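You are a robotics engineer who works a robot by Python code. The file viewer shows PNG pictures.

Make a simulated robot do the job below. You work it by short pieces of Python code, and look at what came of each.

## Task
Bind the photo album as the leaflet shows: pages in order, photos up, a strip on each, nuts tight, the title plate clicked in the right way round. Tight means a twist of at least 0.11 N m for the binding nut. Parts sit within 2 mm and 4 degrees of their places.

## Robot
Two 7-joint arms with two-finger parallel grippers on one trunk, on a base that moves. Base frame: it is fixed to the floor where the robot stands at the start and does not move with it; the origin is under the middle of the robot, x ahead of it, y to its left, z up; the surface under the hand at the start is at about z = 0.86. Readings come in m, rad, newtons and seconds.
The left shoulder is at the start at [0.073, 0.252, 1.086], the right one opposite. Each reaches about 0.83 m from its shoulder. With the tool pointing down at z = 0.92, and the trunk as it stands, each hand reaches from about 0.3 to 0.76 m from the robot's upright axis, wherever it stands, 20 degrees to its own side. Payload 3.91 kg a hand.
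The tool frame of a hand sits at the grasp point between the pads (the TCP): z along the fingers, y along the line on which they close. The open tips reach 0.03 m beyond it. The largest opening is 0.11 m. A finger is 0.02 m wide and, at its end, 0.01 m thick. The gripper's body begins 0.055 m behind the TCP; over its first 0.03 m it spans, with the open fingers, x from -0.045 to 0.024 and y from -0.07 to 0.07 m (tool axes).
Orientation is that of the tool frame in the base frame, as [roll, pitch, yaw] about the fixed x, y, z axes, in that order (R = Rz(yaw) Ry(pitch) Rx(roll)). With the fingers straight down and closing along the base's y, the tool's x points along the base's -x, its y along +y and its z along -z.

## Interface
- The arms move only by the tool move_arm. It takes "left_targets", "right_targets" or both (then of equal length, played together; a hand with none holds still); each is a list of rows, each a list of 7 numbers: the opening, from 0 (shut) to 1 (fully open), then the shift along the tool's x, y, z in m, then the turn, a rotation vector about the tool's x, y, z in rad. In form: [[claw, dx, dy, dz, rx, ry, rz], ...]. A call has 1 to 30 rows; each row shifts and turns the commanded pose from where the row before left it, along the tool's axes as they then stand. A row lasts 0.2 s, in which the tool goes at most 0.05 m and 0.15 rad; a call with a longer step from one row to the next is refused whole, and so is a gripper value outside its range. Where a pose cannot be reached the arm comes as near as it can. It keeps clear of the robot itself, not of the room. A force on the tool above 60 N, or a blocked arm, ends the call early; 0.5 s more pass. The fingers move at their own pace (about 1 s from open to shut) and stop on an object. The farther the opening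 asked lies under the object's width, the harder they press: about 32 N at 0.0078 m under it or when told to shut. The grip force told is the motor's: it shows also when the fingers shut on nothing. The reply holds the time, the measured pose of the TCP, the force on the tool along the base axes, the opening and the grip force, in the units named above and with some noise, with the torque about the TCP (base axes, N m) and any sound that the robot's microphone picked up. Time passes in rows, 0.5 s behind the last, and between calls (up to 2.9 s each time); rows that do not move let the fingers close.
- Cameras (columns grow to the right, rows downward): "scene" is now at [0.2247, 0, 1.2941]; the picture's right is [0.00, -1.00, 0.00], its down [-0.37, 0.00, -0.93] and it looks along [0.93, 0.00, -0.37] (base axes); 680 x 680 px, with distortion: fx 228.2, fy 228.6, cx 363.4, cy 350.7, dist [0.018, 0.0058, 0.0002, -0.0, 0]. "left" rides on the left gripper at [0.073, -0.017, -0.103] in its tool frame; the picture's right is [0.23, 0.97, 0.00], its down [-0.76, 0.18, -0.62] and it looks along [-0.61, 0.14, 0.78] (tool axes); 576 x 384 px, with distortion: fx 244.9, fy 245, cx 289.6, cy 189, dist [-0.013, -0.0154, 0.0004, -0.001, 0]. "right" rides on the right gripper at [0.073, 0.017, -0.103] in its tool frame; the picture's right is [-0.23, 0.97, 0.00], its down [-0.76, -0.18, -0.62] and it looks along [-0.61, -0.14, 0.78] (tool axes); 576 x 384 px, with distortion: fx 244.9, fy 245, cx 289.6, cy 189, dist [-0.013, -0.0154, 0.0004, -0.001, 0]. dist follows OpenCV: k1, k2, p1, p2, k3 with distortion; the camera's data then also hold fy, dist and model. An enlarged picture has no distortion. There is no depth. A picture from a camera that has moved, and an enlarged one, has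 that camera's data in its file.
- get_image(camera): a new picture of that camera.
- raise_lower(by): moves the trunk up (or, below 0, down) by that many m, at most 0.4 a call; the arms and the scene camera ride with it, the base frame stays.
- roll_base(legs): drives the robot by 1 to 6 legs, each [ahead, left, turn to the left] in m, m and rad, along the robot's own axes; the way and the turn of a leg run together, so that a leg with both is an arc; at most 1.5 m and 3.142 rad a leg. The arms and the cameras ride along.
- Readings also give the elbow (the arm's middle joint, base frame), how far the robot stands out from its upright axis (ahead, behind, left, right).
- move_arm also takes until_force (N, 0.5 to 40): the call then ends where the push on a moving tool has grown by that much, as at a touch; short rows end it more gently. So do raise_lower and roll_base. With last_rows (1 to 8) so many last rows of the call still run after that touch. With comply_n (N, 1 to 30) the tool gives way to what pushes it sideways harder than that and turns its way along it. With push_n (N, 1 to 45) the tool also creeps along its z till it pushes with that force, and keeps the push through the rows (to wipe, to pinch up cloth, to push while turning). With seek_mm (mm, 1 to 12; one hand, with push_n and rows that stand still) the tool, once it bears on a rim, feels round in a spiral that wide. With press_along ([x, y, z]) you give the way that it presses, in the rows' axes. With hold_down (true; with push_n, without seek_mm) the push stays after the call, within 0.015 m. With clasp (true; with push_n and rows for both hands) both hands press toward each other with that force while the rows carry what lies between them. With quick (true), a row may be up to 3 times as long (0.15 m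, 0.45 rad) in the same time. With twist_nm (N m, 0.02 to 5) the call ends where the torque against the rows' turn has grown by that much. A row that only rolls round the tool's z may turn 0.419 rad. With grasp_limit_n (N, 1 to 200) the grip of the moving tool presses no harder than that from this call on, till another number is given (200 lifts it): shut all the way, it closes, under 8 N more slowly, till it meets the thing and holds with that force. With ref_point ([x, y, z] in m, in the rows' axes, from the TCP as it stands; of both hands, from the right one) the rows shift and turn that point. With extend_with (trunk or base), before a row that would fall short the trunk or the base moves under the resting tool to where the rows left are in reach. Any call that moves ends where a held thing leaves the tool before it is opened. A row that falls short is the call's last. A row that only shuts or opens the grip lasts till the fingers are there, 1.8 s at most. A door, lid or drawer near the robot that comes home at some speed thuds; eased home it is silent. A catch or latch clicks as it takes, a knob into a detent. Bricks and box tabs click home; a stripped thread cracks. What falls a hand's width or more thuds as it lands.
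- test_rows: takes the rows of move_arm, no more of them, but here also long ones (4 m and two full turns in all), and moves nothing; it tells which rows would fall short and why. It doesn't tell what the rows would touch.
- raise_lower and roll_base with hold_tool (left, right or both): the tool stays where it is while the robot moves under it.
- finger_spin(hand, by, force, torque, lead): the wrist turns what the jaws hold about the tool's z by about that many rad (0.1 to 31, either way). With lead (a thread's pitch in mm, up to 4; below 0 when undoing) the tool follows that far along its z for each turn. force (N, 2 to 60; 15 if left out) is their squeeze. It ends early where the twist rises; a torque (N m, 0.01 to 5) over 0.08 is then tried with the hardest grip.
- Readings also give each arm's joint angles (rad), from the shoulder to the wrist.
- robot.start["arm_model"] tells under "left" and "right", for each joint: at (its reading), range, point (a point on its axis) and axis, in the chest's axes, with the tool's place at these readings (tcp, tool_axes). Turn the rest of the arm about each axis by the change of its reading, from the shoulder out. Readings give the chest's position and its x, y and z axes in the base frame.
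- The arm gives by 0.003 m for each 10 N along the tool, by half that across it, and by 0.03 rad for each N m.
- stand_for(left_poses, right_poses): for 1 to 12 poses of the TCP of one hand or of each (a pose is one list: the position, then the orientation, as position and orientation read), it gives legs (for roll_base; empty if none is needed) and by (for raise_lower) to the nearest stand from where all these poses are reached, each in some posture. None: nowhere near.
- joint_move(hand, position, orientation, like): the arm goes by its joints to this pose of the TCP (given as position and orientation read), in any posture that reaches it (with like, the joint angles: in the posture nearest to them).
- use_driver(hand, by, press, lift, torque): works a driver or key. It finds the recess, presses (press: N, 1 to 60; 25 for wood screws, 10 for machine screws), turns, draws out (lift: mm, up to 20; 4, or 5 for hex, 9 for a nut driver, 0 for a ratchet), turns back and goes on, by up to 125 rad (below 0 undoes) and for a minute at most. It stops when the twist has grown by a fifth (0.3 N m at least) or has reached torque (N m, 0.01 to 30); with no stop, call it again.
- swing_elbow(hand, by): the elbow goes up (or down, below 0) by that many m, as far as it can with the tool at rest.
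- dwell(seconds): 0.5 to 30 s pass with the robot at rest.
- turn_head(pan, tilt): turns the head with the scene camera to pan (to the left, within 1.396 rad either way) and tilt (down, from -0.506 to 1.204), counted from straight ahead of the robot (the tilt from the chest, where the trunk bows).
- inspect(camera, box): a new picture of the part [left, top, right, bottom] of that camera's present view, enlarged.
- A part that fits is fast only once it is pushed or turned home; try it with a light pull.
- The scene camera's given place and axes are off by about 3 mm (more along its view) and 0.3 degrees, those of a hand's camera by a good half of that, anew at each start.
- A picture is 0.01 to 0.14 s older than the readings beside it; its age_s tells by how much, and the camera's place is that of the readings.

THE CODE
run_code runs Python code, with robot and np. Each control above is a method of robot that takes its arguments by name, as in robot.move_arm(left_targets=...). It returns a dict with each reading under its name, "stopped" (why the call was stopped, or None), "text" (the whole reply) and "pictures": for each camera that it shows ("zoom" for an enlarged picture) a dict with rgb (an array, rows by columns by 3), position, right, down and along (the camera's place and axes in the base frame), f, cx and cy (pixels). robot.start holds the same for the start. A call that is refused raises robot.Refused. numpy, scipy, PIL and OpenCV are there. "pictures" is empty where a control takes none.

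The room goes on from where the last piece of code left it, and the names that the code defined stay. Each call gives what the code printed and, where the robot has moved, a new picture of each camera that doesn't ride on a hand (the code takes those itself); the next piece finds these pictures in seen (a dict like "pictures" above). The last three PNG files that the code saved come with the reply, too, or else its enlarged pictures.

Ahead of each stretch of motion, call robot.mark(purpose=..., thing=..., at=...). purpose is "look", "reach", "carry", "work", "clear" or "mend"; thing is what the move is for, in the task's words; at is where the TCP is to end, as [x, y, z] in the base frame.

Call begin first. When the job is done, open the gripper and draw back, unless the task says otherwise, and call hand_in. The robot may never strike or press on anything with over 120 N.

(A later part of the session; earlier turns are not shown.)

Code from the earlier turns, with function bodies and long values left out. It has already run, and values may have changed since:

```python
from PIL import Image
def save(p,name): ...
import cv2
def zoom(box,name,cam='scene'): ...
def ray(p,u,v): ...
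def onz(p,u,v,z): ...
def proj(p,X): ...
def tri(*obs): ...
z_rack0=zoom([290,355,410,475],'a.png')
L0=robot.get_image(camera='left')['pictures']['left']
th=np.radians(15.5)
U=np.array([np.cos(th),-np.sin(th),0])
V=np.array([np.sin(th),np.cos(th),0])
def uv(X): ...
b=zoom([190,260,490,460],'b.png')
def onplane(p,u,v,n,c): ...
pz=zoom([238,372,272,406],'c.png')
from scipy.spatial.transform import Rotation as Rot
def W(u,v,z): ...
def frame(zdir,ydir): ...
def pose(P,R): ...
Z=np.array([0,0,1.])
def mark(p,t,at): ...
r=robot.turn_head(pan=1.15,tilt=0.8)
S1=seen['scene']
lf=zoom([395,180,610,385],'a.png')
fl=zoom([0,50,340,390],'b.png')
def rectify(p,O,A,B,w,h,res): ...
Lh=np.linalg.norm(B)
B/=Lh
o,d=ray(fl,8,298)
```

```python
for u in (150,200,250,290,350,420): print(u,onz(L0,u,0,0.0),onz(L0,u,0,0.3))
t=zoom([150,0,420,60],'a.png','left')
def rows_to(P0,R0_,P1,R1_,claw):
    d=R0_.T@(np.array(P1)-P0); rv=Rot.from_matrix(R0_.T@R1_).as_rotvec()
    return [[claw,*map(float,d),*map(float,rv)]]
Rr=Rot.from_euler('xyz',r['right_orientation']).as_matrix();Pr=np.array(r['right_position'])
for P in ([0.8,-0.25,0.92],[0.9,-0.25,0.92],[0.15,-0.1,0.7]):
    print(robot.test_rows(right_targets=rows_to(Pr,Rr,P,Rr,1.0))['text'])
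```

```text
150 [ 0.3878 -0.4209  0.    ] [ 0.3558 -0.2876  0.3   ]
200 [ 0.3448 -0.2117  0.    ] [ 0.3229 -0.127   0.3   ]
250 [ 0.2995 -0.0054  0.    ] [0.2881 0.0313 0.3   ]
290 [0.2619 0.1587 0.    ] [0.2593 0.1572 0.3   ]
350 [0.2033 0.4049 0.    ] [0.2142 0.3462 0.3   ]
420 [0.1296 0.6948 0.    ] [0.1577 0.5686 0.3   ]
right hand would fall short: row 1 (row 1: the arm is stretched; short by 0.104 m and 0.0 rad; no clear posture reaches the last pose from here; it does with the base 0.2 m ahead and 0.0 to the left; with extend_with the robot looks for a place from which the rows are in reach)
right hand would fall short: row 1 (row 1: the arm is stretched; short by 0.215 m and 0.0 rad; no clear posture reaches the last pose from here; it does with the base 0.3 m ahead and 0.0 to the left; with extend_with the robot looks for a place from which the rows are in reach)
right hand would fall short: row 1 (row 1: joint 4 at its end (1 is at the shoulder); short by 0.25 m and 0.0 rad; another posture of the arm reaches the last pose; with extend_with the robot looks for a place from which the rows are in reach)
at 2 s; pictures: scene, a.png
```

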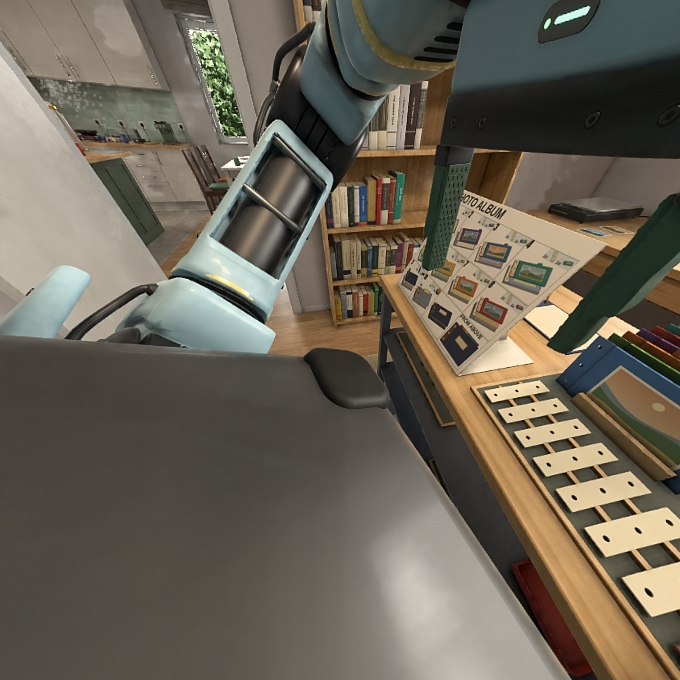

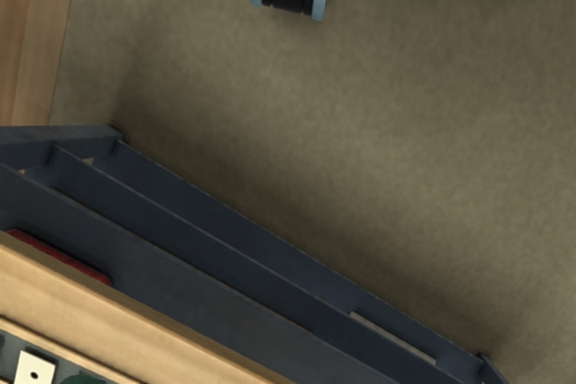

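```python
for q in [(252,3),(323,21),(288,12)]: print(onz(t,*q,0.07),onz(t,*q,0.15))
AM=robot.start['arm_model']
CH0=np.array(robot.start['chest position']);CA=np.array(robot.start['chest axes']).T
def fk_chest(h,q):
    m=AM[h];R=np.eye(3);t_=np.zeros(3);pts=[];axs=[]
    for i in range(7):
        a=np.array(m['axis'][i]);a=a/np.linalg.norm(a);p=np.array(m['point'][i])
        pts.append(R@p+t_);axs.append(R@a)
        Ri=Rot.from_rotvec(a*(q[i]-m['at'][i])).as_matrix()
        t_=R@(p-Ri@p)+t_;R=R@Ri
    return R@np.array(m['tcp'])+t_,R@np.array(m['tool_axes']).T,np.array(pts),np.array(axs)
for h in ('left','right'):
    P,R,pts,axs=fk_chest(h,robot.start[h+'_joint angles']);print(CH0+CA@P);print(CA@R);print(CH0+pts@CA.T)
```

```text
[0.1146 0.0443 0.07  ] [0.1235 0.0514 0.15  ]
[0.1086 0.1662 0.07  ] [0.1179 0.1653 0.15  ]
[0.1114 0.1056 0.07  ] [0.1205 0.1087 0.15  ]
[0.3241 0.1706 1.1867]
[[-1.     -0.0015 -0.0003]
 [-0.0015  1.     -0.0003]
 [ 0.0003 -0.0003 -1.    ]]
[[0.0733 0.1824 1.0857]
 [0.0733 0.2524 1.0857]
 [0.1378 0.3169 1.1262]
 [0.2981 0.4459 1.2396]
 [0.3212 0.3634 1.2965]
 [0.3241 0.1706 1.3767]
 [0.3242 0.1706 1.3217]]
[ 0.4127 -0.1265  1.1077]
[[-1.     -0.0004 -0.0005]
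 [-0.0003  1.     -0.0003]
 [ 0.0005 -0.0003 -1.    ]]
[[ 0.0733 -0.1816  1.0857]
 [ 0.0733 -0.2516  1.0857]
 [ 0.1577 -0.3022  1.1025]
 [ 0.3655 -0.397   1.157 ]
 [ 0.3994 -0.3149  1.2087]
 [ 0.4128 -0.1264  1.2978]
 [ 0.4128 -0.1264  1.2427]]
at 2 s; pictures: none, as the robot has not moved
```

```python
from scipy.spatial.transform import Slerp
ST={}
CMD={h:(np.array(robot.start[h+'_position']),Rot.from_euler('xyz',robot.start[h+'_orientation']).as_matrix()) for h in('left','right')}
def upd(r):
    ST.update({k:v for k,v in r.items() if k!='pictures'}); return r
upd(r)
def cur(h): return np.array(ST[h+'_position']),Rot.from_euler('xyz',ST[h+'_orientation']).as_matrix()
def seg(P0,R0_,P1,R1_,n=None,vmax=0.045,wmax=0.14):
    rv=Rot.from_matrix(R0_.T@R1_).as_rotvec()
    if n is None: n=max(1,int(np.ceil(max(np.linalg.norm(P1-P0)/vmax,np.linalg.norm(rv)/wmax))))
    return [(P0+(P1-P0)*i/n,R0_@Rot.from_rotvec(rv*i/n).as_matrix()) for i in range(1,n+1)]
def torows(P0,R0_,poses,claw):
    rows=[]
    for i,(P,R) in enumerate(poses):
        c=claw[i] if hasattr(claw,'__len__') else claw
        rows.append([float(c),*map(float,R0_.T@(P-P0)),*map(float,Rot.from_matrix(R0_.T@R).as_rotvec())]);P0,R0_=P,R
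    return rows
P0,R0l=CMD['left'];P1=np.array([0.33,0.27,1.17]);R1=R0l@Rot.from_rotvec([0,0.5,0]).as_matrix()
rows=torows(P0,R0l,seg(P0,R0l,P1,R1),1.0)
print(robot.test_rows(left_targets=rows)['text'])
mark('look','room between the base and the table',P1)
r=upd(robot.move_arm(left_targets=rows));print(r['text']);CMD['left']=(P1,R1)
L1=robot.get_image(camera='left')['pictures']['left'];save(L1,'a.png')
```

```text
left hand would fall short: row 4 (row 4: joint 1, 6 at its end (1 is at the shoulder); short by 0.013 m and 0.052 rad; another posture of the arm reaches the last pose; with extend_with the robot looks for a place from which the rows are in reach)
t: 3.0
left_position: [0.3309, 0.2553, 1.1714]
left_orientation: [-3.139, -0.434, -3.141]
left_wrist_force: [0.3, 0.1, 0.5]
left_torque: [0.05, -0.02, 0.04]
left_finger_gap: 0.1101
left_grasp_force: 0.0
left_joint angles: [2.965, 0.885, -1.827, 1.885, 2.611, -2.012, 1.14]
left_elbow: [0.2305, 0.4929, 1.2573]
left hand out of reach, approached as far as the arm can: row 4 (row 4: joint 1, 6 at its end (1 is at the shoulder); short by 0.014 m and 0.07 rad)
right_position: [0.4127, -0.1277, 1.1077]
right_orientation: [3.141, -0.002, 3.141]
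right_wrist_force: [-0.6, 0.0, -0.9]
right_torque: [0.01, -0.02, 0.01]
right_finger_gap: 0.1101
right_grasp_force: 0.0
right_joint angles: [2.307, 0.532, -1.127, 1.908, -1.197, 2.012, -1.642]
right_elbow: [0.3648, -0.3966, 1.1581]
left joints allow a turn about the tool's z of: [4.014, -1.745]
trunk travel left (down, up): [-0.35, 0.164]
robot x, y, heading: [0.0001, 0.0005, 0.003]
stands out: [0.471, 0.306, 0.564, 0.47]
chest position: [0.0567, -0.0002, 1.0966]
chest axes: [[0.8587, 0.0001, -0.5124], [0.0, 1.0, 0.0003], [0.5124, -0.0002, 0.8587]]
head pan, tilt: [1.093, 0.777]
at 3 s; pictures: scene, a.png
```

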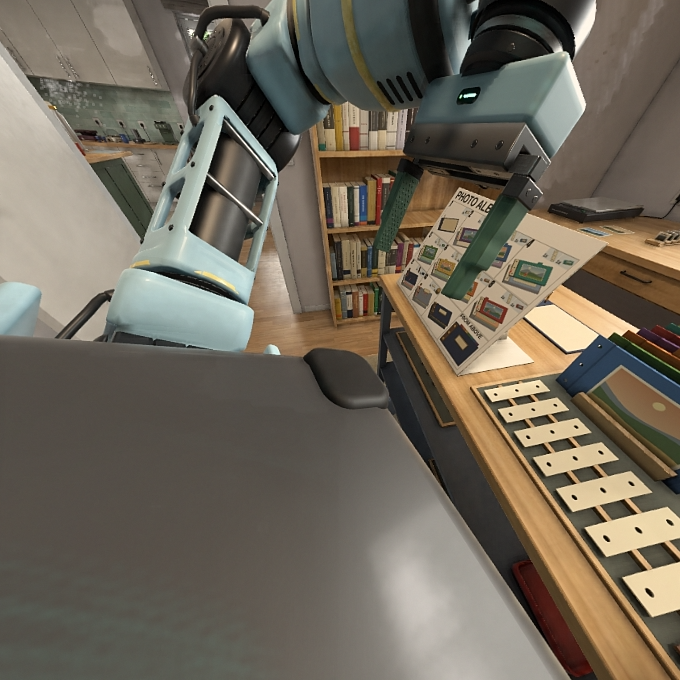

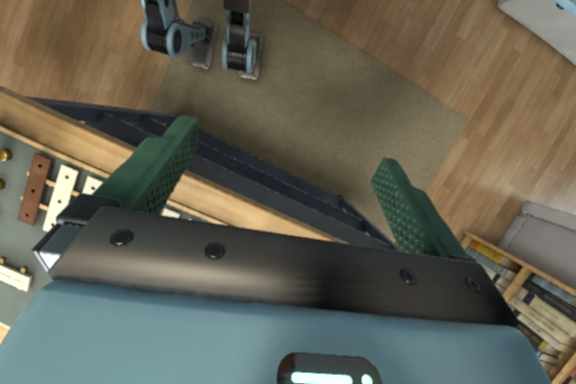

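```python
print('knee',tri((t,323,21),(L1,255,66)),tri((t,252,3),(L1,225,64)))
def base_uv():
    x,y,h=ST['robot x, y, heading'];p=uv(np.array([x,y,0]));return np.array([p[0],p[1],h+th])
def legs_to(wps):
    p=base_uv();L=[]
    for (u,v,hd) in wps:
        hd=np.radians(hd);dth=(hd-p[2]+np.pi)%(2*np.pi)-np.pi
        c,s=np.cos(p[2]),np.sin(p[2]);d=np.array([[c,s],[-s,c]])@(np.array([u,v])-p[:2])
        Vm=np.eye(2) if abs(dth)<1e-6 else np.array([[np.sin(dth),-(1-np.cos(dth))],[1-np.cos(dth),np.sin(dth)]])/dth
        a=np.linalg.solve(Vm,d);L.append([float(a[0]),float(a[1]),float(dth)]);p=np.array([u,v,hd])
    return L
mark('reach','the album, from the far side of the table',W(0.6,0.9,1.28))
r=upd(robot.raise_lower(by=0.11));print(r['text'])
L=legs_to([(0.02,0.85,0),(0.40,1.25,-90)]);print(L)
```

```text
knee (array([0.1528, 0.1694, 0.519 ]), [0.011425866508195322, 0.011425866508195309]) (array([0.1574, 0.0851, 0.4915]), [0.005398519616312215, 0.005398519616312203])
t: 4.9
left_position: [0.3301, 0.2552, 1.2792]
left_orientation: [-3.14, -0.436, -3.141]
left_wrist_force: [-0.3, 0.3, 0.2]
left_torque: [0.01, 0.01, -0.01]
left_finger_gap: 0.1101
left_grasp_force: 0.0
left_joint angles: [2.702, 0.846, -1.847, 1.812, 2.543, -2.009, 1.077]
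left_elbow: [0.218, 0.4832, 1.3703]
right_position: [0.4134, -0.1277, 1.2164]
right_orientation: [3.141, -0.003, 3.141]
right_wrist_force: [0.5, 0.2, -0.1]
right_torque: [-0.01, 0.01, 0.01]
right_finger_gap: 0.1101
right_grasp_force: 0.1
right_joint angles: [2.075, 0.518, -1.159, 1.819, -1.276, 2.007, -1.744]
right_elbow: [0.3391, -0.3882, 1.2697]
trunk travel left (down, up): [-0.46, 0.054]
robot x, y, heading: [0.0002, 0.0005, 0.003]
stands out: [0.471, 0.28, 0.556, 0.465]
chest position: [0.0235, 0.0002, 1.2111]
chest axes: [[0.946, -0.0001, -0.3243], [0.0, 1.0, -0.0001], [0.3243, 0.0001, 0.946]]
head pan, tilt: [1.091, 0.777]
[[0.13599177246176827, 0.8414347803427626, -0.27352603405912124], [-0.015707963267948953, 0.6126105674500097, -1.5707963267948966]]
at 5 s; pictures: scene
```

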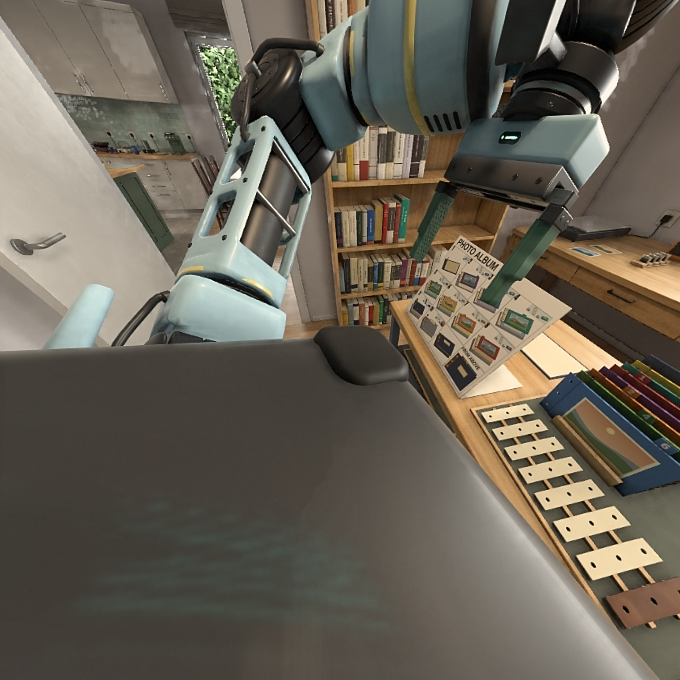

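```python
S2=seen['scene']
z_rack2=zoom([530,340,680,500],'b.png')
r=upd(robot.roll_base(legs=L));print(r['text']);print(base_uv(),np.degrees(base_uv()[2]))
```

```text
t: 18.3
left_position: [0.9002, 0.7149, 1.2807]
left_orientation: [-3.141, -0.429, 1.319]
left_wrist_force: [0.3, -0.1, 0.6]
left_torque: [0.0, 0.0, -0.01]
left_finger_gap: 0.1101
left_grasp_force: 0.3
left_joint angles: [2.704, 0.845, -1.847, 1.81, 2.543, -2.009, 1.077]
left_elbow: [1.1472, 0.7707, 1.3737]
right_position: [0.5109, 0.7269, 1.2172]
right_orientation: [3.141, 0.001, 1.32]
right_wrist_force: [-0.4, 0.5, -1.1]
right_torque: [0.02, 0.0, 0.0]
right_finger_gap: 0.1101
right_grasp_force: 0.1
right_joint angles: [2.077, 0.517, -1.157, 1.819, -1.276, 2.009, -1.742]
right_elbow: [0.2732, 0.865, 1.2692]
trunk travel left (down, up): [-0.461, 0.054]
robot x, y, heading: [0.7338, 1.096, -1.817]
stands out: [0.47, 0.28, 0.555, 0.465]
chest position: [0.7299, 1.0747, 1.2111]
chest axes: [[-0.2341, -0.9167, -0.3239], [0.9689, -0.2475, 0.0004], [-0.0805, -0.3137, 0.9461]]
head pan, tilt: [1.093, 0.777]
cut short: leg 2
[ 0.4142  1.2522 -1.5465] -88.60643137527057
at 18 s; pictures: scene, b.png
```

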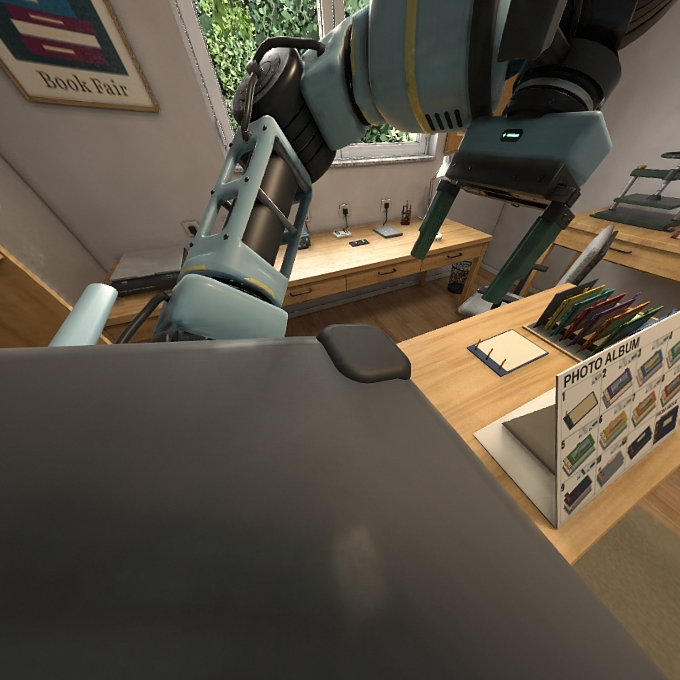

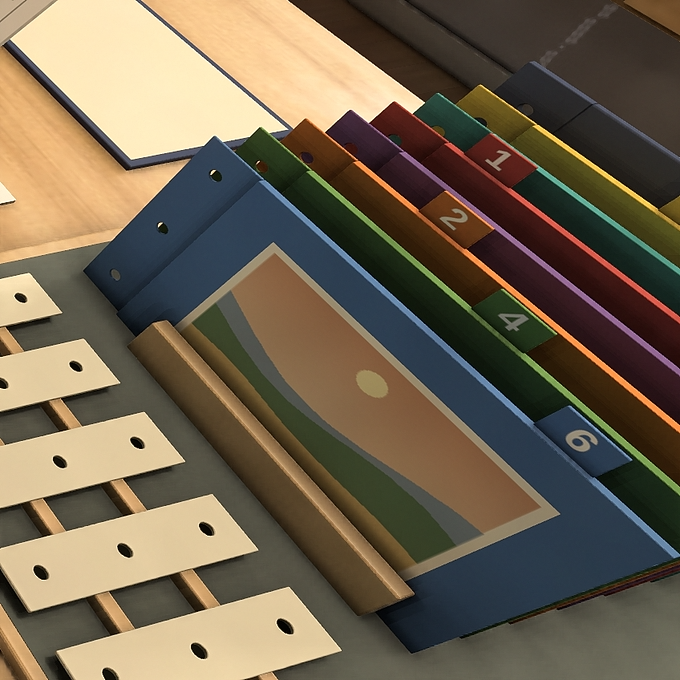

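```python
S3=seen['scene'];print({k:v for k,v in S3.items() if k!='rgb'})
z3a=zoom([455,300,565,410],'a.png')
z3b=zoom([515,265,675,385],'b.png')
z3c=zoom([380,190,620,350],'c.png')
```

```text
{'position': array([0.7776, 0.9694, 1.3869]), 'right': array([-0.6662, -0.7458, -0.0004]), 'down': array([-0.5225,  0.4671, -0.7133]), 'along': array([ 0.5322, -0.475 , -0.7008]), 'f': 228.2, 'cx': 363.4, 'cy': 350.7, 'fy': 228.6, 'dist': array([ 0.018 ,  0.0058,  0.0002, -0.    ,  0.    ]), 'model': 'radial', 'age_s': 0.039}
at 18 s; pictures: a.png, b.png, c.png
```

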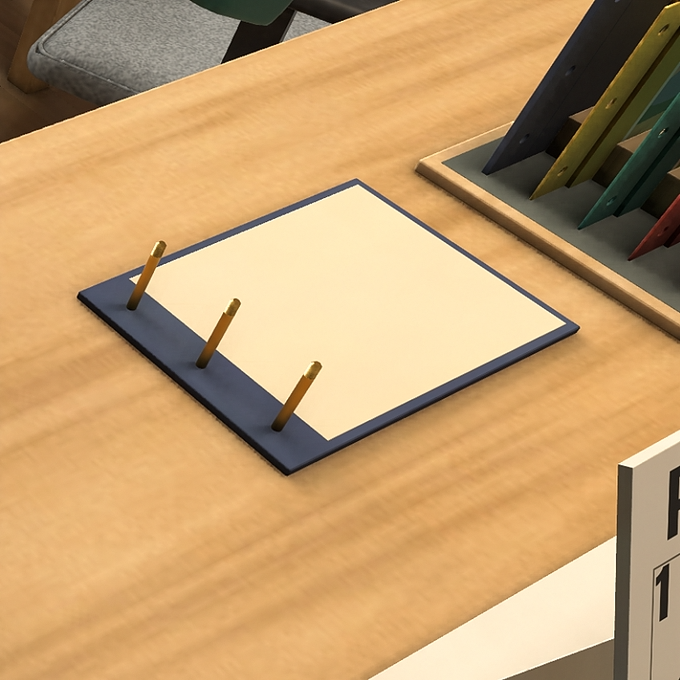

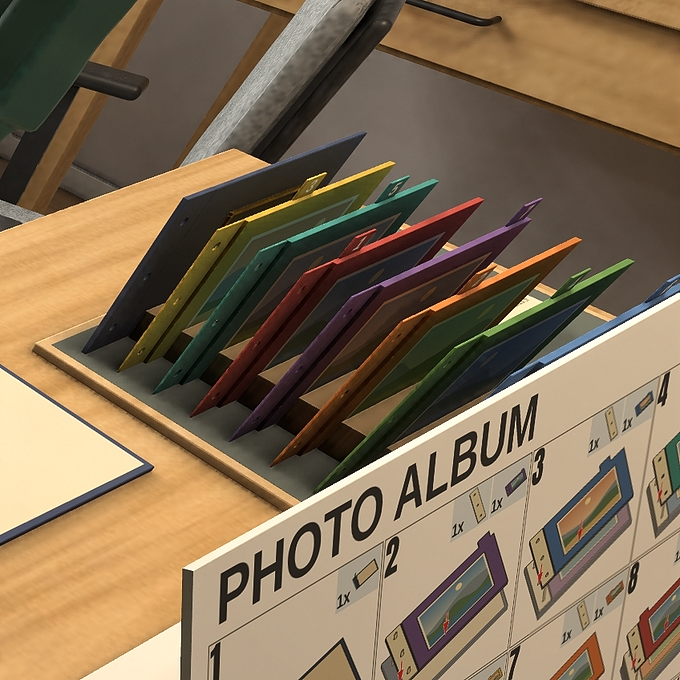

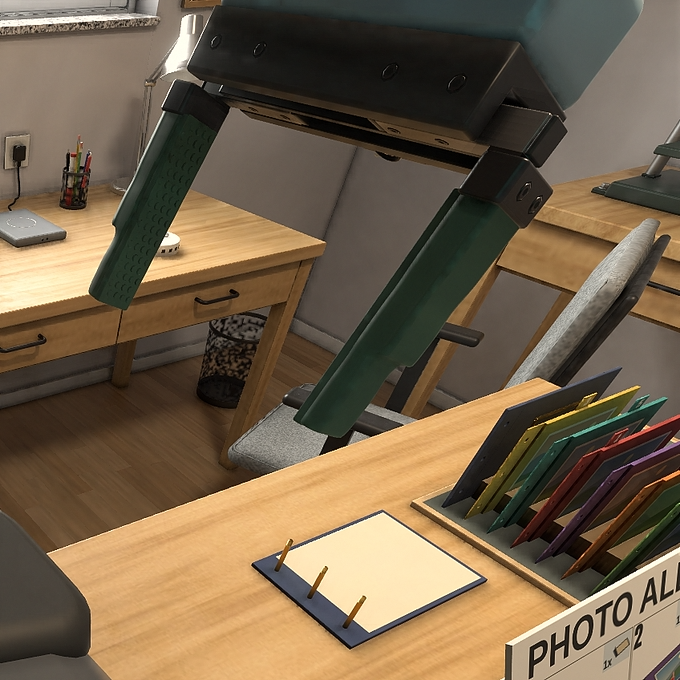

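```python
def T(*o):
    X,e=tri(*o);return uv(X),round(max(e),4)
print('post base',[T((pz,*a),(z3a,*c)) for a,c in [((183,552),(277,427)),((341,429),(201,364)),((483,318),(131,306))]])
print('post top',[T((pz,*a),(z3a,*c)) for a,c in [((305,238),(237,298)),((452,136),(162,241))]])
print('cover far-left',T((pz,490,265),(z3a,78,293)))
print('paper',T((pz,190,610),(z3a,328,440)),T((pz,591,292),(z3a,129,277)))
for n,q in dict(FL=(289,472),FR=(579,326),BR=(358,179),BL=(78,293)).items(): print(n,uv(onz(z3a,*q,0.862)))
print('top-left corners')
for n,a,c in [('cover',(217,38),(184,198)),('yellow',(201,77),(217,229)),('teal',(177,101),(259,249)),('red',(152,127),(307,270)),('purple',(125,156),(352,296)),('orange',(96,187),(403,321)),('green',(63,221),(455,349))]:
    print(n,T((z_rack0,*a),(z3b,*c)))
print('top-right corners')
for n,a,c in [('cover',(617,83),(365,132)),('yellow',(599,126),(395,163)),('teal',(590,154),(438,181)),('red',(581,185),(483,199)),('purple',(571,220),(530,219)),('orange',(560,257),(581,239)),('green',(549,297),(633,261))]:
    print(n,T((z_rack0,*a),(z3b,*c)))
print('tape',T((b,600,288),(z3c,165,243)),'pens',T((b,594,258),(z3c,73,206)))
print('desk corner',uv(onz(z3c,326,244,0.78)),uv(onz(z3c,0,322,0.78)),'desk leg',uv(onz(z3c,228,470,0)))
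print('table far edge',uv(onz(z3c,50,554,0.857)),uv(onz(z3c,538,378,0.857)))
for z in (0.45,0.5):print('seat',z,uv(onz(z3c,230,452,z)),uv(onz(z3c,303,386,z)),uv(onz(z3c,262,470,z)))
print('back top',uv(onplane(z3c,650,222,V,-0.25)),uv(onplane(z3c,650,222,V,-0.5)),'arm',uv(onz(z3c,285,400,0.68)),uv(onz(z3c,385,425,0.68)))
```

```text
post base [(array([0.7116, 0.587 , 0.8725]), 0.0013), (array([0.7578, 0.5872, 0.8727]), 0.0013), (array([0.8039, 0.5875, 0.8731]), 0.0012)]
post top [(array([0.758 , 0.5871, 0.9184]), 0.001), (array([0.8042, 0.5874, 0.9183]), 0.0009)]
cover far-left (array([0.8253, 0.6028, 0.8715]), 0.0005)
paper (array([0.6955, 0.5715, 0.8723]), 0.0011) (array([0.8207, 0.5718, 0.8729]), 0.0014)
FL [0.6951 0.5924 0.862 ]
FR [0.6971 0.3757 0.862 ]
BR [0.8323 0.3754 0.862 ]
BL [0.832  0.5923 0.862 ]
top-left corners
cover (array([0.7942, 0.3294, 1.0104]), 0.0012)
yellow (array([0.7671, 0.327 , 1.0005]), 0.0013)
teal (array([0.7395, 0.3273, 1.0007]), 0.0017)
red (array([0.7105, 0.3264, 1.0015]), 0.002)
purple (array([0.6829, 0.3267, 1.0002]), 0.0013)
orange (array([0.6546, 0.3261, 1.0001]), 0.0012)
green (array([0.6265, 0.3265, 0.9995]), 0.0007)
top-right corners
cover (array([0.7944, 0.1174, 1.0109]), 0.0004)
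yellow (array([0.7655, 0.1218, 1.0011]), 0.0002)
teal (array([0.7375, 0.122 , 1.0011]), 0.0)
red (array([0.7098, 0.1218, 1.001 ]), 0.0002)
purple (array([0.6818, 0.1216, 1.0004]), 0.0003)
orange (array([0.6535, 0.1215, 1.0007]), 0.0004)
green (array([0.6258, 0.1211, 1.0004]), 0.0001)
tape (array([ 1.8735, -0.1506,  0.7879]), 0.004) pens (array([ 2.3161, -0.168 ,  0.7655]), 0.0005)
desk corner [ 1.7097 -0.5478  0.78  ] [1.6755 0.444  0.78  ] desk leg [ 1.7896 -0.5833  0.    ]
table far edge [0.9516 0.7866 0.857 ] [ 0.9576 -0.1432  0.857 ]
seat 0.45 [ 1.4232 -0.0809  0.45  ] [ 1.5803 -0.4942  0.45  ] [ 1.3322 -0.096   0.45  ]
seat 0.5 [ 1.3734 -0.0156  0.5   ] [ 1.5221 -0.4069  0.5   ] [ 1.2872 -0.0299  0.5   ]
back top [ 0.988  -0.25    1.0671] [ 1.0774 -0.5     1.0097] arm [ 1.2871 -0.0146  0.68  ] [ 1.1306 -0.1175  0.68  ]
at 18 s; pictures: none, as the robot has not moved
```

```python
from scipy.optimize import least_squares
def chest_for(u,v,hd,cx=0.0235,cz=1.2111,pit=0.330):
    Rz=Rot.from_euler('z',np.radians(hd)-th).as_matrix()
    return W(u,v,0)+Rz@np.array([cx,0,cz]),Rz@Rot.from_euler('y',pit).as_matrix()
def chest_now(): return np.array(ST['chest position']),np.array(ST['chest axes']).T
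def fk(h,q,ch):
    P,R,pts,axs=fk_chest(h,q);return ch[0]+ch[1]@P,ch[1]@R,ch[0]+pts@ch[1].T,axs@ch[1].T
def ik(h,P,R,ch,q0,wn=0.0,qn=None,it=80):
    rg=np.array(AM[h]['range']);q=np.clip(np.array(q0,float),rg[:,0],rg[:,1])
    for k in range(it):
        p,Rc,pts,ax=fk(h,q,ch)
        e=np.r_[P-p,0.3*Rot.from_matrix(R@Rc.T).as_rotvec()]
        J=np.vstack([np.cross(ax,p-pts).T,0.3*ax.T])
        for rep in range(2):
            Ji=J.T@np.linalg.inv(J@J.T+1e-4*np.eye(6));dq=Ji@e
            if wn and k<it-15: dq=dq+(np.eye(7)-Ji@J)@(wn*((rg.mean(1) if qn is None else qn)-q))
            blk=((q<=rg[:,0]+1e-6)&(dq<0))|((q>=rg[:,1]-1e-6)&(dq>0))
            if not blk.any():break
            J=J.copy();J[:,blk]=0
        dq*=min(1,0.3/max(np.abs(dq).max(),1e-9));q=np.clip(q+dq,rg[:,0],rg[:,1])
        if np.linalg.norm(e)<2e-5 and not wn:break
    p,Rc,pts,ax=fk(h,q,ch)
    return q,np.linalg.norm(P-p)+0.3*Rot.from_matrix(R@Rc.T).magnitude(),pts
def sols(h,P,R,ch,n=14,seed=0):
    rg=np.array(AM[h]['range']);rs=np.random.RandomState(seed);out=[]
    for i in range(n):
        q,e,pts=ik(h,P,R,ch,rg[:,0]+(rg[:,1]-rg[:,0])*(0.15+0.7*rs.rand(7)),wn=0.1,it=50)
        if e<1e-3 and not any(np.abs(q-o[0]).max()<0.5 for o in out): out.append((q,pts))
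    return out
def Rrack(phi,s):   # s=+1: camera on the upper side
    z=V*np.cos(phi)-Z*np.sin(phi);return frame(z,-U*s) if (np.cross(-U*s,z)@Z)*s>0 else frame(z,U*s)
def Rpage(alpha):   # turn that takes an upright page to flat, free end raised by alpha
    return Rot.from_rotvec(-U*alpha).as_matrix()@Rot.from_rotvec(V*np.pi/2).as_matrix()
print(uv(Rpage(0)@Z),uv(Rpage(0)@-U),uv(Rpage(0.2)@-V))
ch=chest_for(1.23,0.36,-215)
for s in (1,-1):
    Rk=Rrack(np.radians(45),s);print('s',s,'x',uv(Rk[:,0]),'y',uv(Rk[:,1]))
    for n,P,R in [('rack',W(0.68,0.125,0.995),Rk),('album',W(0.82,0.39,0.92),Rpage(np.radians(10))@Rk)]:
        for q,pts in sols('left',P,R,ch): print(n,q.round(2),'elbow',uv(pts[3]).round(2))
for n,P,R in [('strip',W(0.505,0.3,0.91),frame(-Z,-V)),('strip8',W(0.505,0.01,0.91),frame(-Z,-V)),('posts',W(0.758,0.587,0.9),frame(-Z,-V))]:
    print(uv(R[:,0]))
    for q,pts in sols('left',P,R,ch): print(n,q.round(2),'elbow',uv(pts[3]).round(2))
```

```text
[1. 0. 0.] [-0.  0.  1.] [ 0.     -0.9801  0.1987]
s 1 x [0.     0.7071 0.7071] y [ 1. -0. -0.]
rack [-0.37  0.97  0.93  1.9  -1.27  1.46 -1.08] elbow [ 0.96 -0.11  1.06]
rack [ 1.    1.98 -1.24  1.9  -0.39  0.81 -1.7 ] elbow [ 0.92 -0.11  1.3 ]
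rack [-0.06  0.81  0.88  1.9   1.7  -1.71  2.12] elbow [ 0.95 -0.07  1.  ]
rack [ 2.09  0.25  1.91  1.9  -1.57 -1.93  0.08] elbow [0.73 0.27 1.25]
rack [-0.18  2.43 -0.89  1.9  -2.29 -1.02  0.4 ] elbow [0.81 0.06 1.4 ]
album [-0.34  0.02 -0.05  2.4  -2.76  0.3  -2.08] elbow [1.2  0.07 0.93]
album [-0.01  0.85 -0.67  2.4   2.08  0.82 -0.22] elbow [ 0.96 -0.05  0.98]
album [-0.34 -0.04 -0.02  2.4   0.55 -0.33  0.86] elbow [1.21 0.08 0.93]
album [ 1.    1.07 -1.82  2.4  -1.03 -1.37 -3.  ] elbow [0.8  0.01 1.05]
s -1 x [-0.     -0.7071 -0.7071] y [-1.  0.  0.]
rack [-0.57  1.04  0.99  1.9  -1.17  1.32  2.01] elbow [ 0.96 -0.13  1.1 ]
rack [ 0.4   2.13 -0.96  1.9   0.17  0.77  0.97] elbow [ 0.88 -0.06  1.36]
rack [ 0.02  0.77  0.88  1.9   1.65 -1.79 -1.01] elbow [ 0.95 -0.05  0.99]
rack [ 0.27  2.19 -0.92  1.9  -2.83 -0.79 -2.3 ] elbow [ 0.86 -0.04  1.38]
album [-0.32 -0.34  0.13  2.4  -2.19  0.56  0.31] elbow [1.25 0.17 0.94]
album [ 0.1   0.93 -0.81  2.4  -1.07 -0.91 -0.14] elbow [ 0.93 -0.05  0.99]
album [-0.29  0.38 -0.24  2.4   2.46  0.37  2.28] elbow [ 1.11 -0.01  0.93]
album [-0.27  0.44 -0.28  2.4  -0.78 -0.42 -0.73] elbow [ 1.09 -0.02  0.94]
[ 1. -0.  0.]
strip [ 1.55  0.93 -1.3   1.16 -1.76  1.47 -2.32] elbow [0.73 0.1  1.14]
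strip [ 1.19  0.73 -0.52  1.16  0.89 -1.78  0.68] elbow [0.76 0.13 1.06]
strip [ 1.11  0.37  0.14  1.16  0.17 -1.98  0.32] elbow [0.79 0.21 1.  ]
[ 1. -0.  0.]
strip8 [ 1.06  1.36 -0.84  1.08 -1.66  1.41 -2.87] elbow [ 0.8  -0.04  1.15]
strip8 [-0.78  2.38 -0.51  1.08  0.23  0.84  2.72] elbow [0.73 0.11 1.28]
strip8 [ 0.74  0.97  0.21  1.08  0.74 -1.81  0.08] elbow [0.81 0.01 1.05]
strip8 [-0.96  2.56 -0.81  1.08 -2.34 -0.96 -0.7 ] elbow [0.72 0.16 1.26]
[ 1. -0.  0.]
posts [ 1.72  0.37 -1.66  1.47 -1.72  1.41 -1.41] elbow [0.74 0.28 1.15]
posts [ 1.28  0.26 -0.98  1.47  0.9  -1.84  1.54] elbow [0.79 0.29 1.03]
at 18 s; pictures: none, as the robot has not moved
```

```python
L3=robot.get_image(camera='left')['pictures']['left']
R3=robot.get_image(camera='right')['pictures']['right']
im=np.ascontiguousarray(np.asarray(L3['rgb']).astype(np.uint8))
for u_,v_ in [(0.7,1.25),(0.95,1.25),(1.18,1.15),(1.28,0.89),(1.26,0.6),(1.5,1.3),(1.6,0.9)]:
    q=proj(L3,W(u_,v_,0));cv2.circle(im,(int(q[0]),int(q[1])),4,(255,0,0),-1)
Image.fromarray(im).resize((1152,768),Image.BICUBIC).save('a.png');save(R3,'b.png')
```

```text
at 18 s; pictures: a.png, b.png
```

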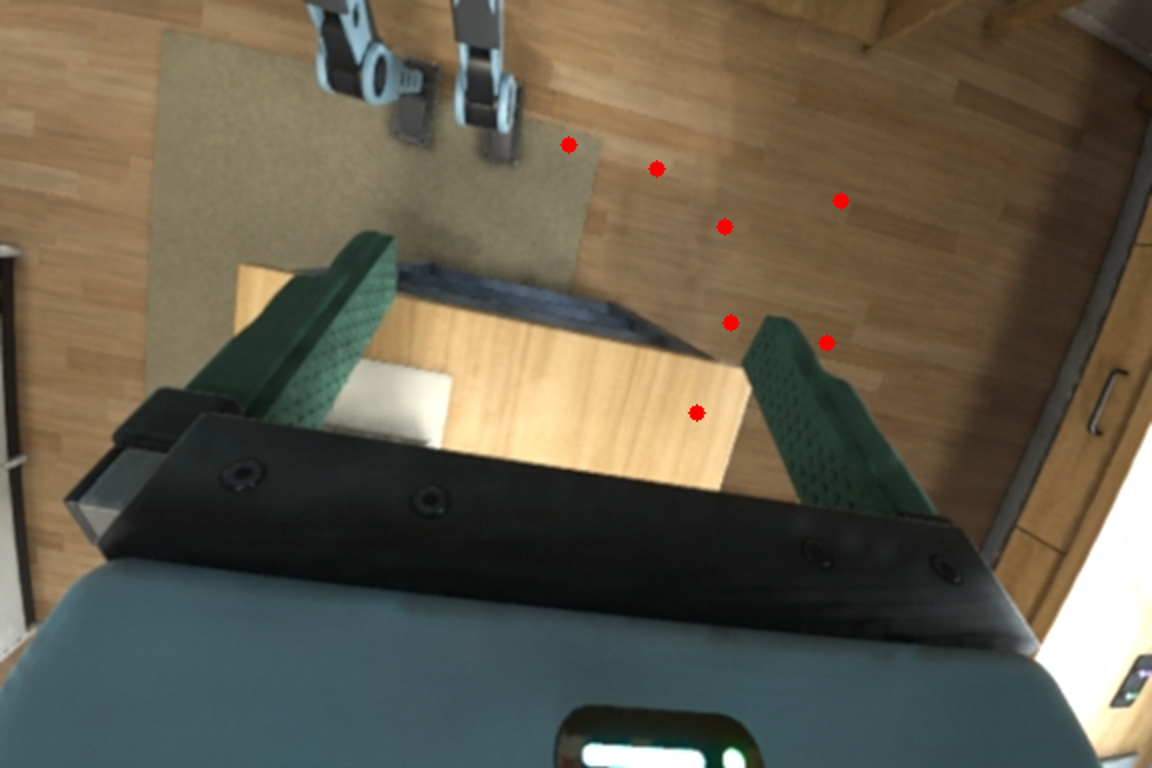

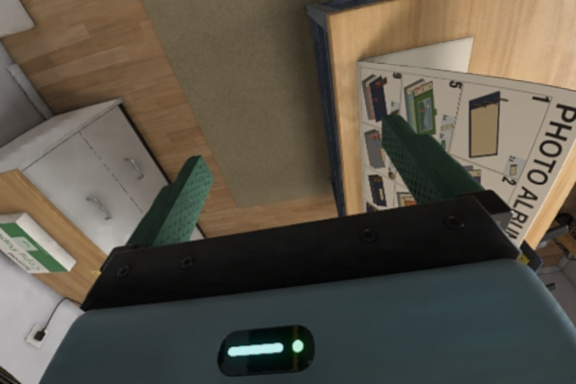

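```python
L=legs_to([(0.95,1.24,-90),(1.28,0.89,-180),(1.27,0.62,-197)]);print(L)
mark('reach','the album and its pages',W(0.85,0.45,1.28))
r=upd(robot.roll_base(legs=L));print(r['text']);print(base_uv(),np.degrees(base_uv()[2]))
L4=robot.get_image(camera='left')['pictures']['left']
Image.fromarray(np.asarray(L4['rgb']).astype(np.uint8)).resize((1152,768),Image.BICUBIC).save('a.png')
```

```text
[[0.018753625993660525, 0.535605985787168, -0.02432236085401751], [0.015707963267948922, 0.5340707511102649, -1.5707963267948966], [-0.030128776227730084, 0.2694998427137687, -0.2967059728390362]]
t: 31.3
left_position: [0.9875, 0.2175, 1.2798]
left_orientation: [3.14, -0.43, -0.564]
left_wrist_force: [-0.4, 0.0, 0.1]
left_torque: [0.0, 0.0, 0.01]
left_finger_gap: 0.1101
left_grasp_force: 0.0
left_joint angles: [2.704, 0.845, -1.847, 1.81, 2.543, -2.009, 1.077]
left_elbow: [0.9615, -0.0354, 1.3759]
right_position: [1.1182, 0.5859, 1.2174]
right_orientation: [3.14, 0.002, -0.562]
right_wrist_force: [-0.5, -0.6, -0.5]
right_torque: [-0.02, 0.01, 0.01]
right_finger_gap: 0.1101
right_grasp_force: 0.1
right_joint angles: [2.077, 0.517, -1.157, 1.819, -1.276, 2.009, -1.742]
right_elbow: [1.3277, 0.7716, 1.2698]
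trunk travel left (down, up): [-0.461, 0.054]
robot x, y, heading: [1.399, 0.2559, 2.581]
stands out: [0.47, 0.28, 0.556, 0.465]
chest position: [1.3797, 0.2708, 1.21]
chest axes: [[-0.8007, 0.504, -0.3237], [-0.5327, -0.8463, -0.0002], [-0.2741, 0.1723, 0.9461]]
head pan, tilt: [1.093, 0.777]
cut short: leg 2
[1.2797 0.6205 2.8515] 163.38040692326547
at 31 s; pictures: scene, a.png
```

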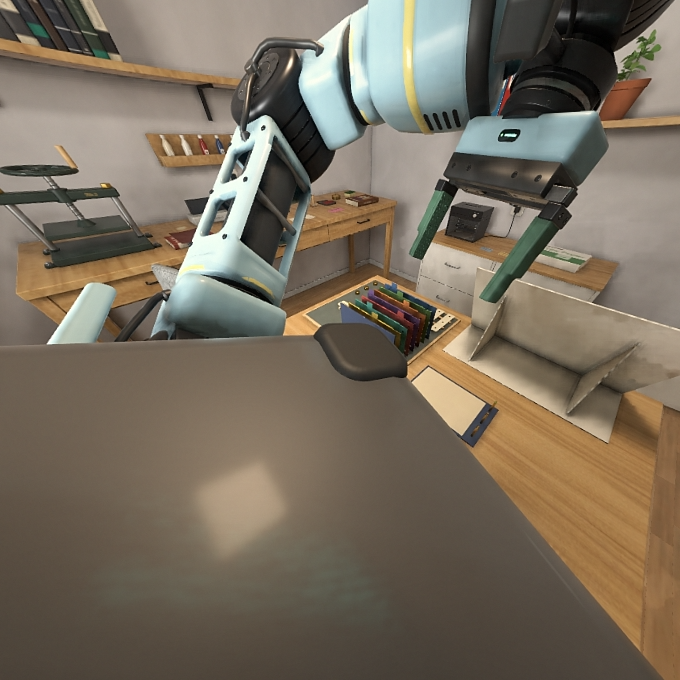

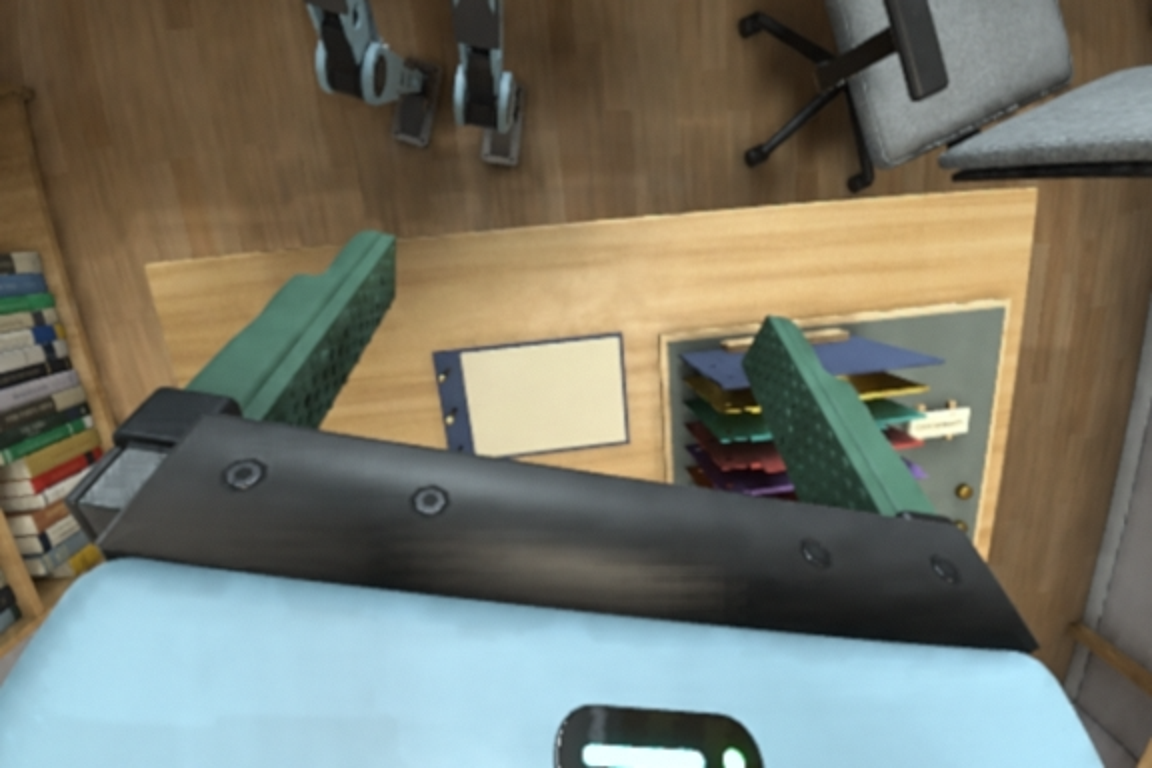

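```python
S4=seen['scene']
f=lambda q,z: uv(onz(L4,q[0]/2,q[1]/2,z)).round(3)
print('table',f((147,265),0.86),f((600,218),0.86),f((1036,188),0.86))
print('casters',f((745,25),0.03),f((750,157),0.03),f((857,185),0.03))
print('seat',f((830,5),0.47),f((878,165),0.47),'armrest',f((885,5),0.68),f((912,98),0.68))
print('back low',f((940,162),0.6),'back top',f((1150,175),1.0),f((1150,68),1.0))
print('back corner',T((z3c,650,222),(S4,153,264)))
print('knees',f((490,130),0.53),f((325,90),0.53),f((515,100),0.53),'toes',f((500,164),0.02),f((410,145),0.02))
print('album',[f(q,0.865) for q in [(433,352),(621,334),(629,443)]])
```

```text
table [0.943 0.877 0.86 ] [0.949 0.408 0.86 ] [ 0.948 -0.116  0.86 ]
casters [ 1.441 -0.12   0.03 ] [ 1.122 -0.131  0.03 ] [ 1.03  -0.445  0.03 ]
seat [ 1.302 -0.085  0.47 ] [ 1.028 -0.189  0.47 ] armrest [ 1.216 -0.04   0.68 ] [ 1.093 -0.087  0.68 ]
back low [ 1.012 -0.208  0.6  ] back top [ 0.95  -0.096  1.   ] [ 1.046 -0.09   1.   ]
back corner (array([ 1.1247, -0.6354,  0.9818]), 0.0033)
knees [1.118 0.53  0.53 ] [1.194 0.777 0.53 ] [1.159 0.485 0.53 ] toes [1.15  0.541 0.02 ] [1.212 0.762 0.02 ]
album [array([0.824, 0.603, 0.865]), array([0.823, 0.394, 0.865]), array([0.69 , 0.393, 0.865])]
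at 31 s; pictures: none, as the robot has not moved
```

```python
L=legs_to([(1.22,0.33,-215)]);print(L)
r=upd(robot.roll_base(legs=L));print(r['stopped'],base_uv(),np.degrees(base_uv()[2]))
mark('look','the album and its pages',ST['left_position'])
r=upd(robot.turn_head(pan=0.2,tilt=0.85));print(r['text'])
```

```text
[[-0.07300032143012433, 0.2887277352720096, -0.32079861866734305]]
None [1.2266 0.3338 2.5265] 144.7592785815137
t: 36.0
left_position: [0.861, 0.0851, 1.2797]
left_orientation: [-3.141, -0.431, -0.883]
left_wrist_force: [-0.3, -0.4, 0.1]
left_torque: [0.01, -0.01, 0.02]
left_finger_gap: 0.1101
left_grasp_force: 0.1
left_joint angles: [2.704, 0.845, -1.847, 1.81, 2.543, -2.009, 1.077]
left_elbow: [0.7588, -0.1457, 1.3735]
right_position: [1.1028, 0.3925, 1.2183]
right_orientation: [3.14, 0.002, -0.882]
right_wrist_force: [-0.4, 0.4, -0.3]
right_torque: [0.0, 0.0, 0.0]
right_finger_gap: 0.1101
right_grasp_force: 0.1
right_joint angles: [2.077, 0.517, -1.157, 1.819, -1.276, 2.009, -1.742]
right_elbow: [1.3524, 0.5033, 1.2718]
trunk travel left (down, up): [-0.461, 0.054]
robot x, y, heading: [1.2711, -0.0063, 2.256]
stands out: [0.47, 0.28, 0.556, 0.465]
chest position: [1.2498, 0.0095, 1.2117]
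chest axes: [[-0.6013, 0.7306, -0.3236], [-0.7721, -0.6355, 0.0], [-0.2057, 0.2499, 0.9462]]
head pan, tilt: [0.201, 0.85]
at 36 s; pictures: scene
```

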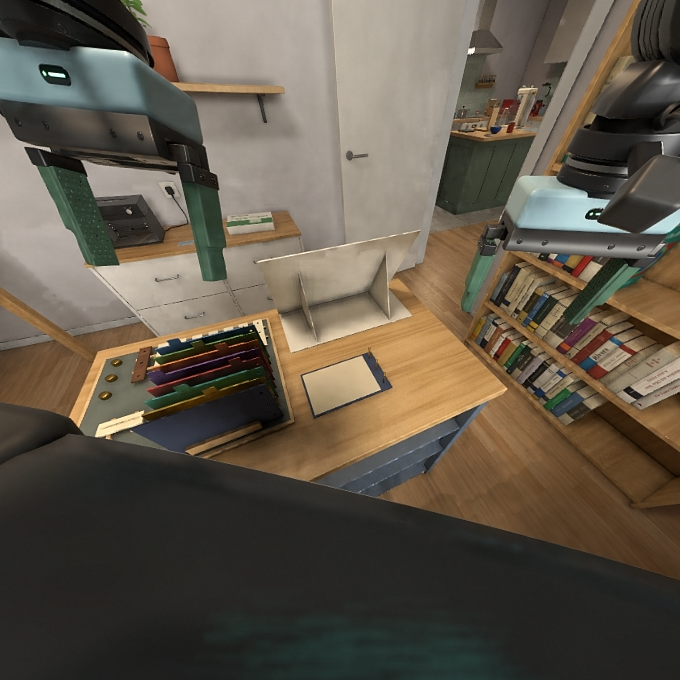

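```python
S5=seen['scene'];print({k:v for k,v in S5.items() if k!='rgb'})
z5a=zoom([295,330,405,440],'a.png')
z5b=zoom([125,305,305,485],'b.png')
rr=robot.get_image(camera='left');L5=rr['pictures']['left'];print(rr['text']);print([k for k in rr])
R5=robot.get_image(camera='right')['pictures']['right']
Image.fromarray(np.vstack([L5['rgb'],R5['rgb']]).astype(np.uint8)).save('c.png')
for i in range(3):
    p=robot.get_image(camera='scene')['pictures']['scene'];print(p['position'],p['along'])
```

```text
{'position': array([1.1576, 0.099 , 1.3811]), 'right': array([0.6297, 0.7769, 0.    ]), 'down': array([ 0.5835, -0.4729, -0.6603]), 'along': array([-0.5129,  0.4157, -0.751 ]), 'f': 228.2, 'cx': 363.4, 'cy': 350.7, 'fy': 228.6, 'dist': array([ 0.018 ,  0.0058,  0.0002, -0.    ,  0.    ]), 'model': 'radial', 'age_s': 0.04}
taken
['stopped', 'text', 'taken', 'pictures']
[1.1576 0.099  1.3811] [-0.5129  0.4157 -0.751 ]
[1.1576 0.099  1.3811] [-0.5129  0.4157 -0.751 ]
[1.1576 0.099  1.3811] [-0.5129  0.4157 -0.751 ]
at 36 s; pictures: a.png, b.png, c.png
```

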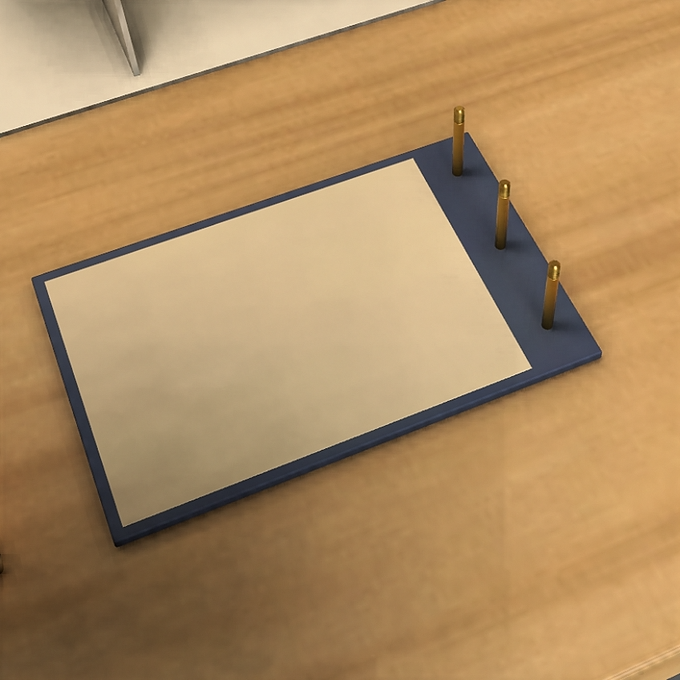

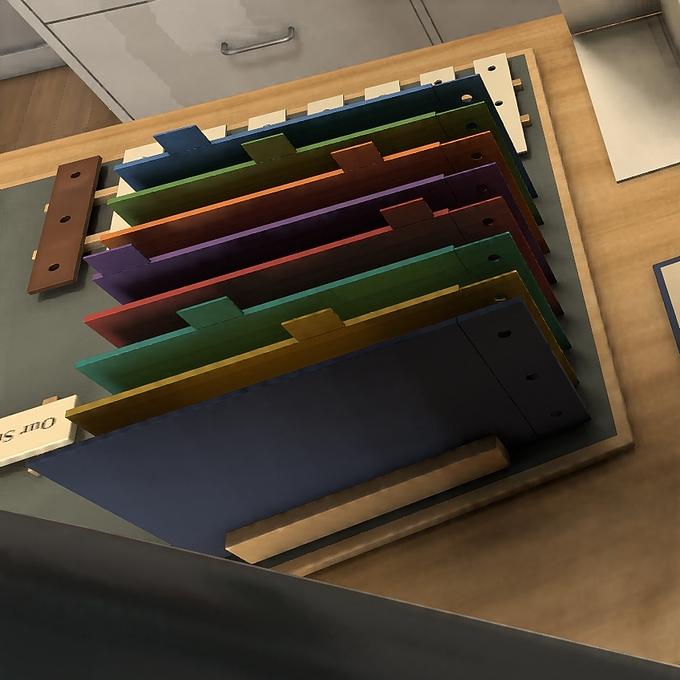

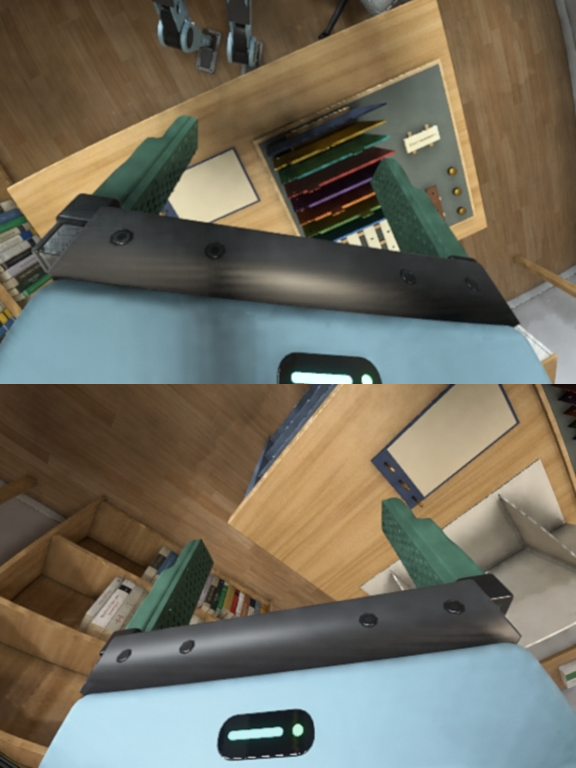

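```python
z5r=zoom([360,0,530,125],'a.png','right')
z5l=zoom([240,70,480,260],'b.png','left')
CAMOFF={'left':np.array([0.073,-0.017,-0.103]),'right':np.array([0.073,0.017,-0.103])}
ch=chest_now();q0=np.array(ST['right_joint angles'])
tgt=W(0.758,0.587,0.91);dep=np.radians(35);az=np.array([-0.5,-0.866])
los=W(az[0]*np.cos(dep),az[1]*np.cos(dep),-np.sin(dep));C=tgt-0.29*los
lt=np.array([-np.sin(np.radians(20)),-0.08,np.cos(np.radians(20))]);lt/=np.linalg.norm(lt)
Ra=Rot.align_vectors([los],[lt])[0].as_matrix()
OB={}
for a in range(0,360,30):
    R=Rot.from_rotvec(los*np.radians(a)).as_matrix()@Ra;P=C-R@CAMOFF['right']
    q=q0
    for p_,r_ in seg(*cur('right'),P,R): q,e,pts=ik('right',p_,r_,ch,q)
    OB[a]=(P,R)
    print(a,uv(P).round(2),'z',uv(R[:,2]).round(2),'rot',round(Rot.from_matrix(cur('right')[1].T@R).magnitude(),2),q.round(2),round(e,3),uv(pts[3]).round(2))
```

```text
0 [0.83 0.73 0.98] z [-0.4  -0.88 -0.26] rot 1.56 [ 1.27  0.51 -0.94  1.15 -0.88  1.31 -1.94] 0.0 [1.2  0.82 1.04]
30 [0.84 0.72 0.98] z [-0.56 -0.79 -0.26] rot 1.94 [ 1.19  0.66 -0.98  1.44 -0.88  1.   -1.38] 0.0 [1.26 0.84 1.04]
60 [0.85 0.71 0.99] z [-0.67 -0.67 -0.33] rot 2.36 [ 1.23  0.8  -1.11  1.69 -1.01  0.69 -0.69] 0.0 [1.29 0.86 1.06]
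90 [0.86 0.69 1.  ] z [-0.7  -0.54 -0.46] rot 2.8 [ 1.45  0.87 -1.35  1.86 -1.33  0.53  0.23] 0.0 [1.29 0.88 1.11]
120 [0.85 0.68 1.01] z [-0.65 -0.45 -0.61] rot 3.04 [ 2.61  0.28 -2.57  1.91 -2.86 -0.11 -3.  ] 0.137 [1.16 0.77 1.4 ]
150 [0.84 0.68 1.03] z [-0.53 -0.42 -0.74] rot 2.6 [ 2.51  0.39 -2.57  1.82 -2.86 -0.26 -2.66] 0.065 [1.17 0.81 1.36]
180 [0.83 0.68 1.03] z [-0.37 -0.45 -0.81] rot 2.17 [ 2.47  0.29 -2.57  1.67 -2.86 -0.45 -2.29] 0.068 [1.14 0.79 1.36]
210 [0.81 0.69 1.03] z [-0.21 -0.54 -0.81] rot 1.76 [ 2.38  0.22 -2.57  1.41 -2.86 -0.79 -1.74] 0.087 [1.12 0.78 1.33]
240 [0.8  0.71 1.03] z [-0.1  -0.66 -0.74] rot 1.41 [ 1.18  0.41 -0.57  1.47 -1.59  1.77 -3.  ] 0.255 [1.19 0.8  1.02]
270 [0.8  0.72 1.01] z [-0.06 -0.79 -0.61] rot 1.17 [ 1.32  0.32 -0.71  1.07 -1.38  1.76 -3.  ] 0.132 [1.15 0.79 1.05]
300 [0.8  0.73 1.  ] z [-0.12 -0.88 -0.47] rot 1.11 [ 1.52  0.26 -0.98  0.73 -1.09  1.7  -2.95] 0.0 [1.11 0.79 1.1 ]
330 [0.81 0.73 0.99] z [-0.24 -0.91 -0.34] rot 1.26 [ 1.4   0.36 -0.95  0.88 -0.96  1.56 -2.46] 0.0 [1.15 0.8  1.07]
at 36 s; pictures: a.png, b.png
```

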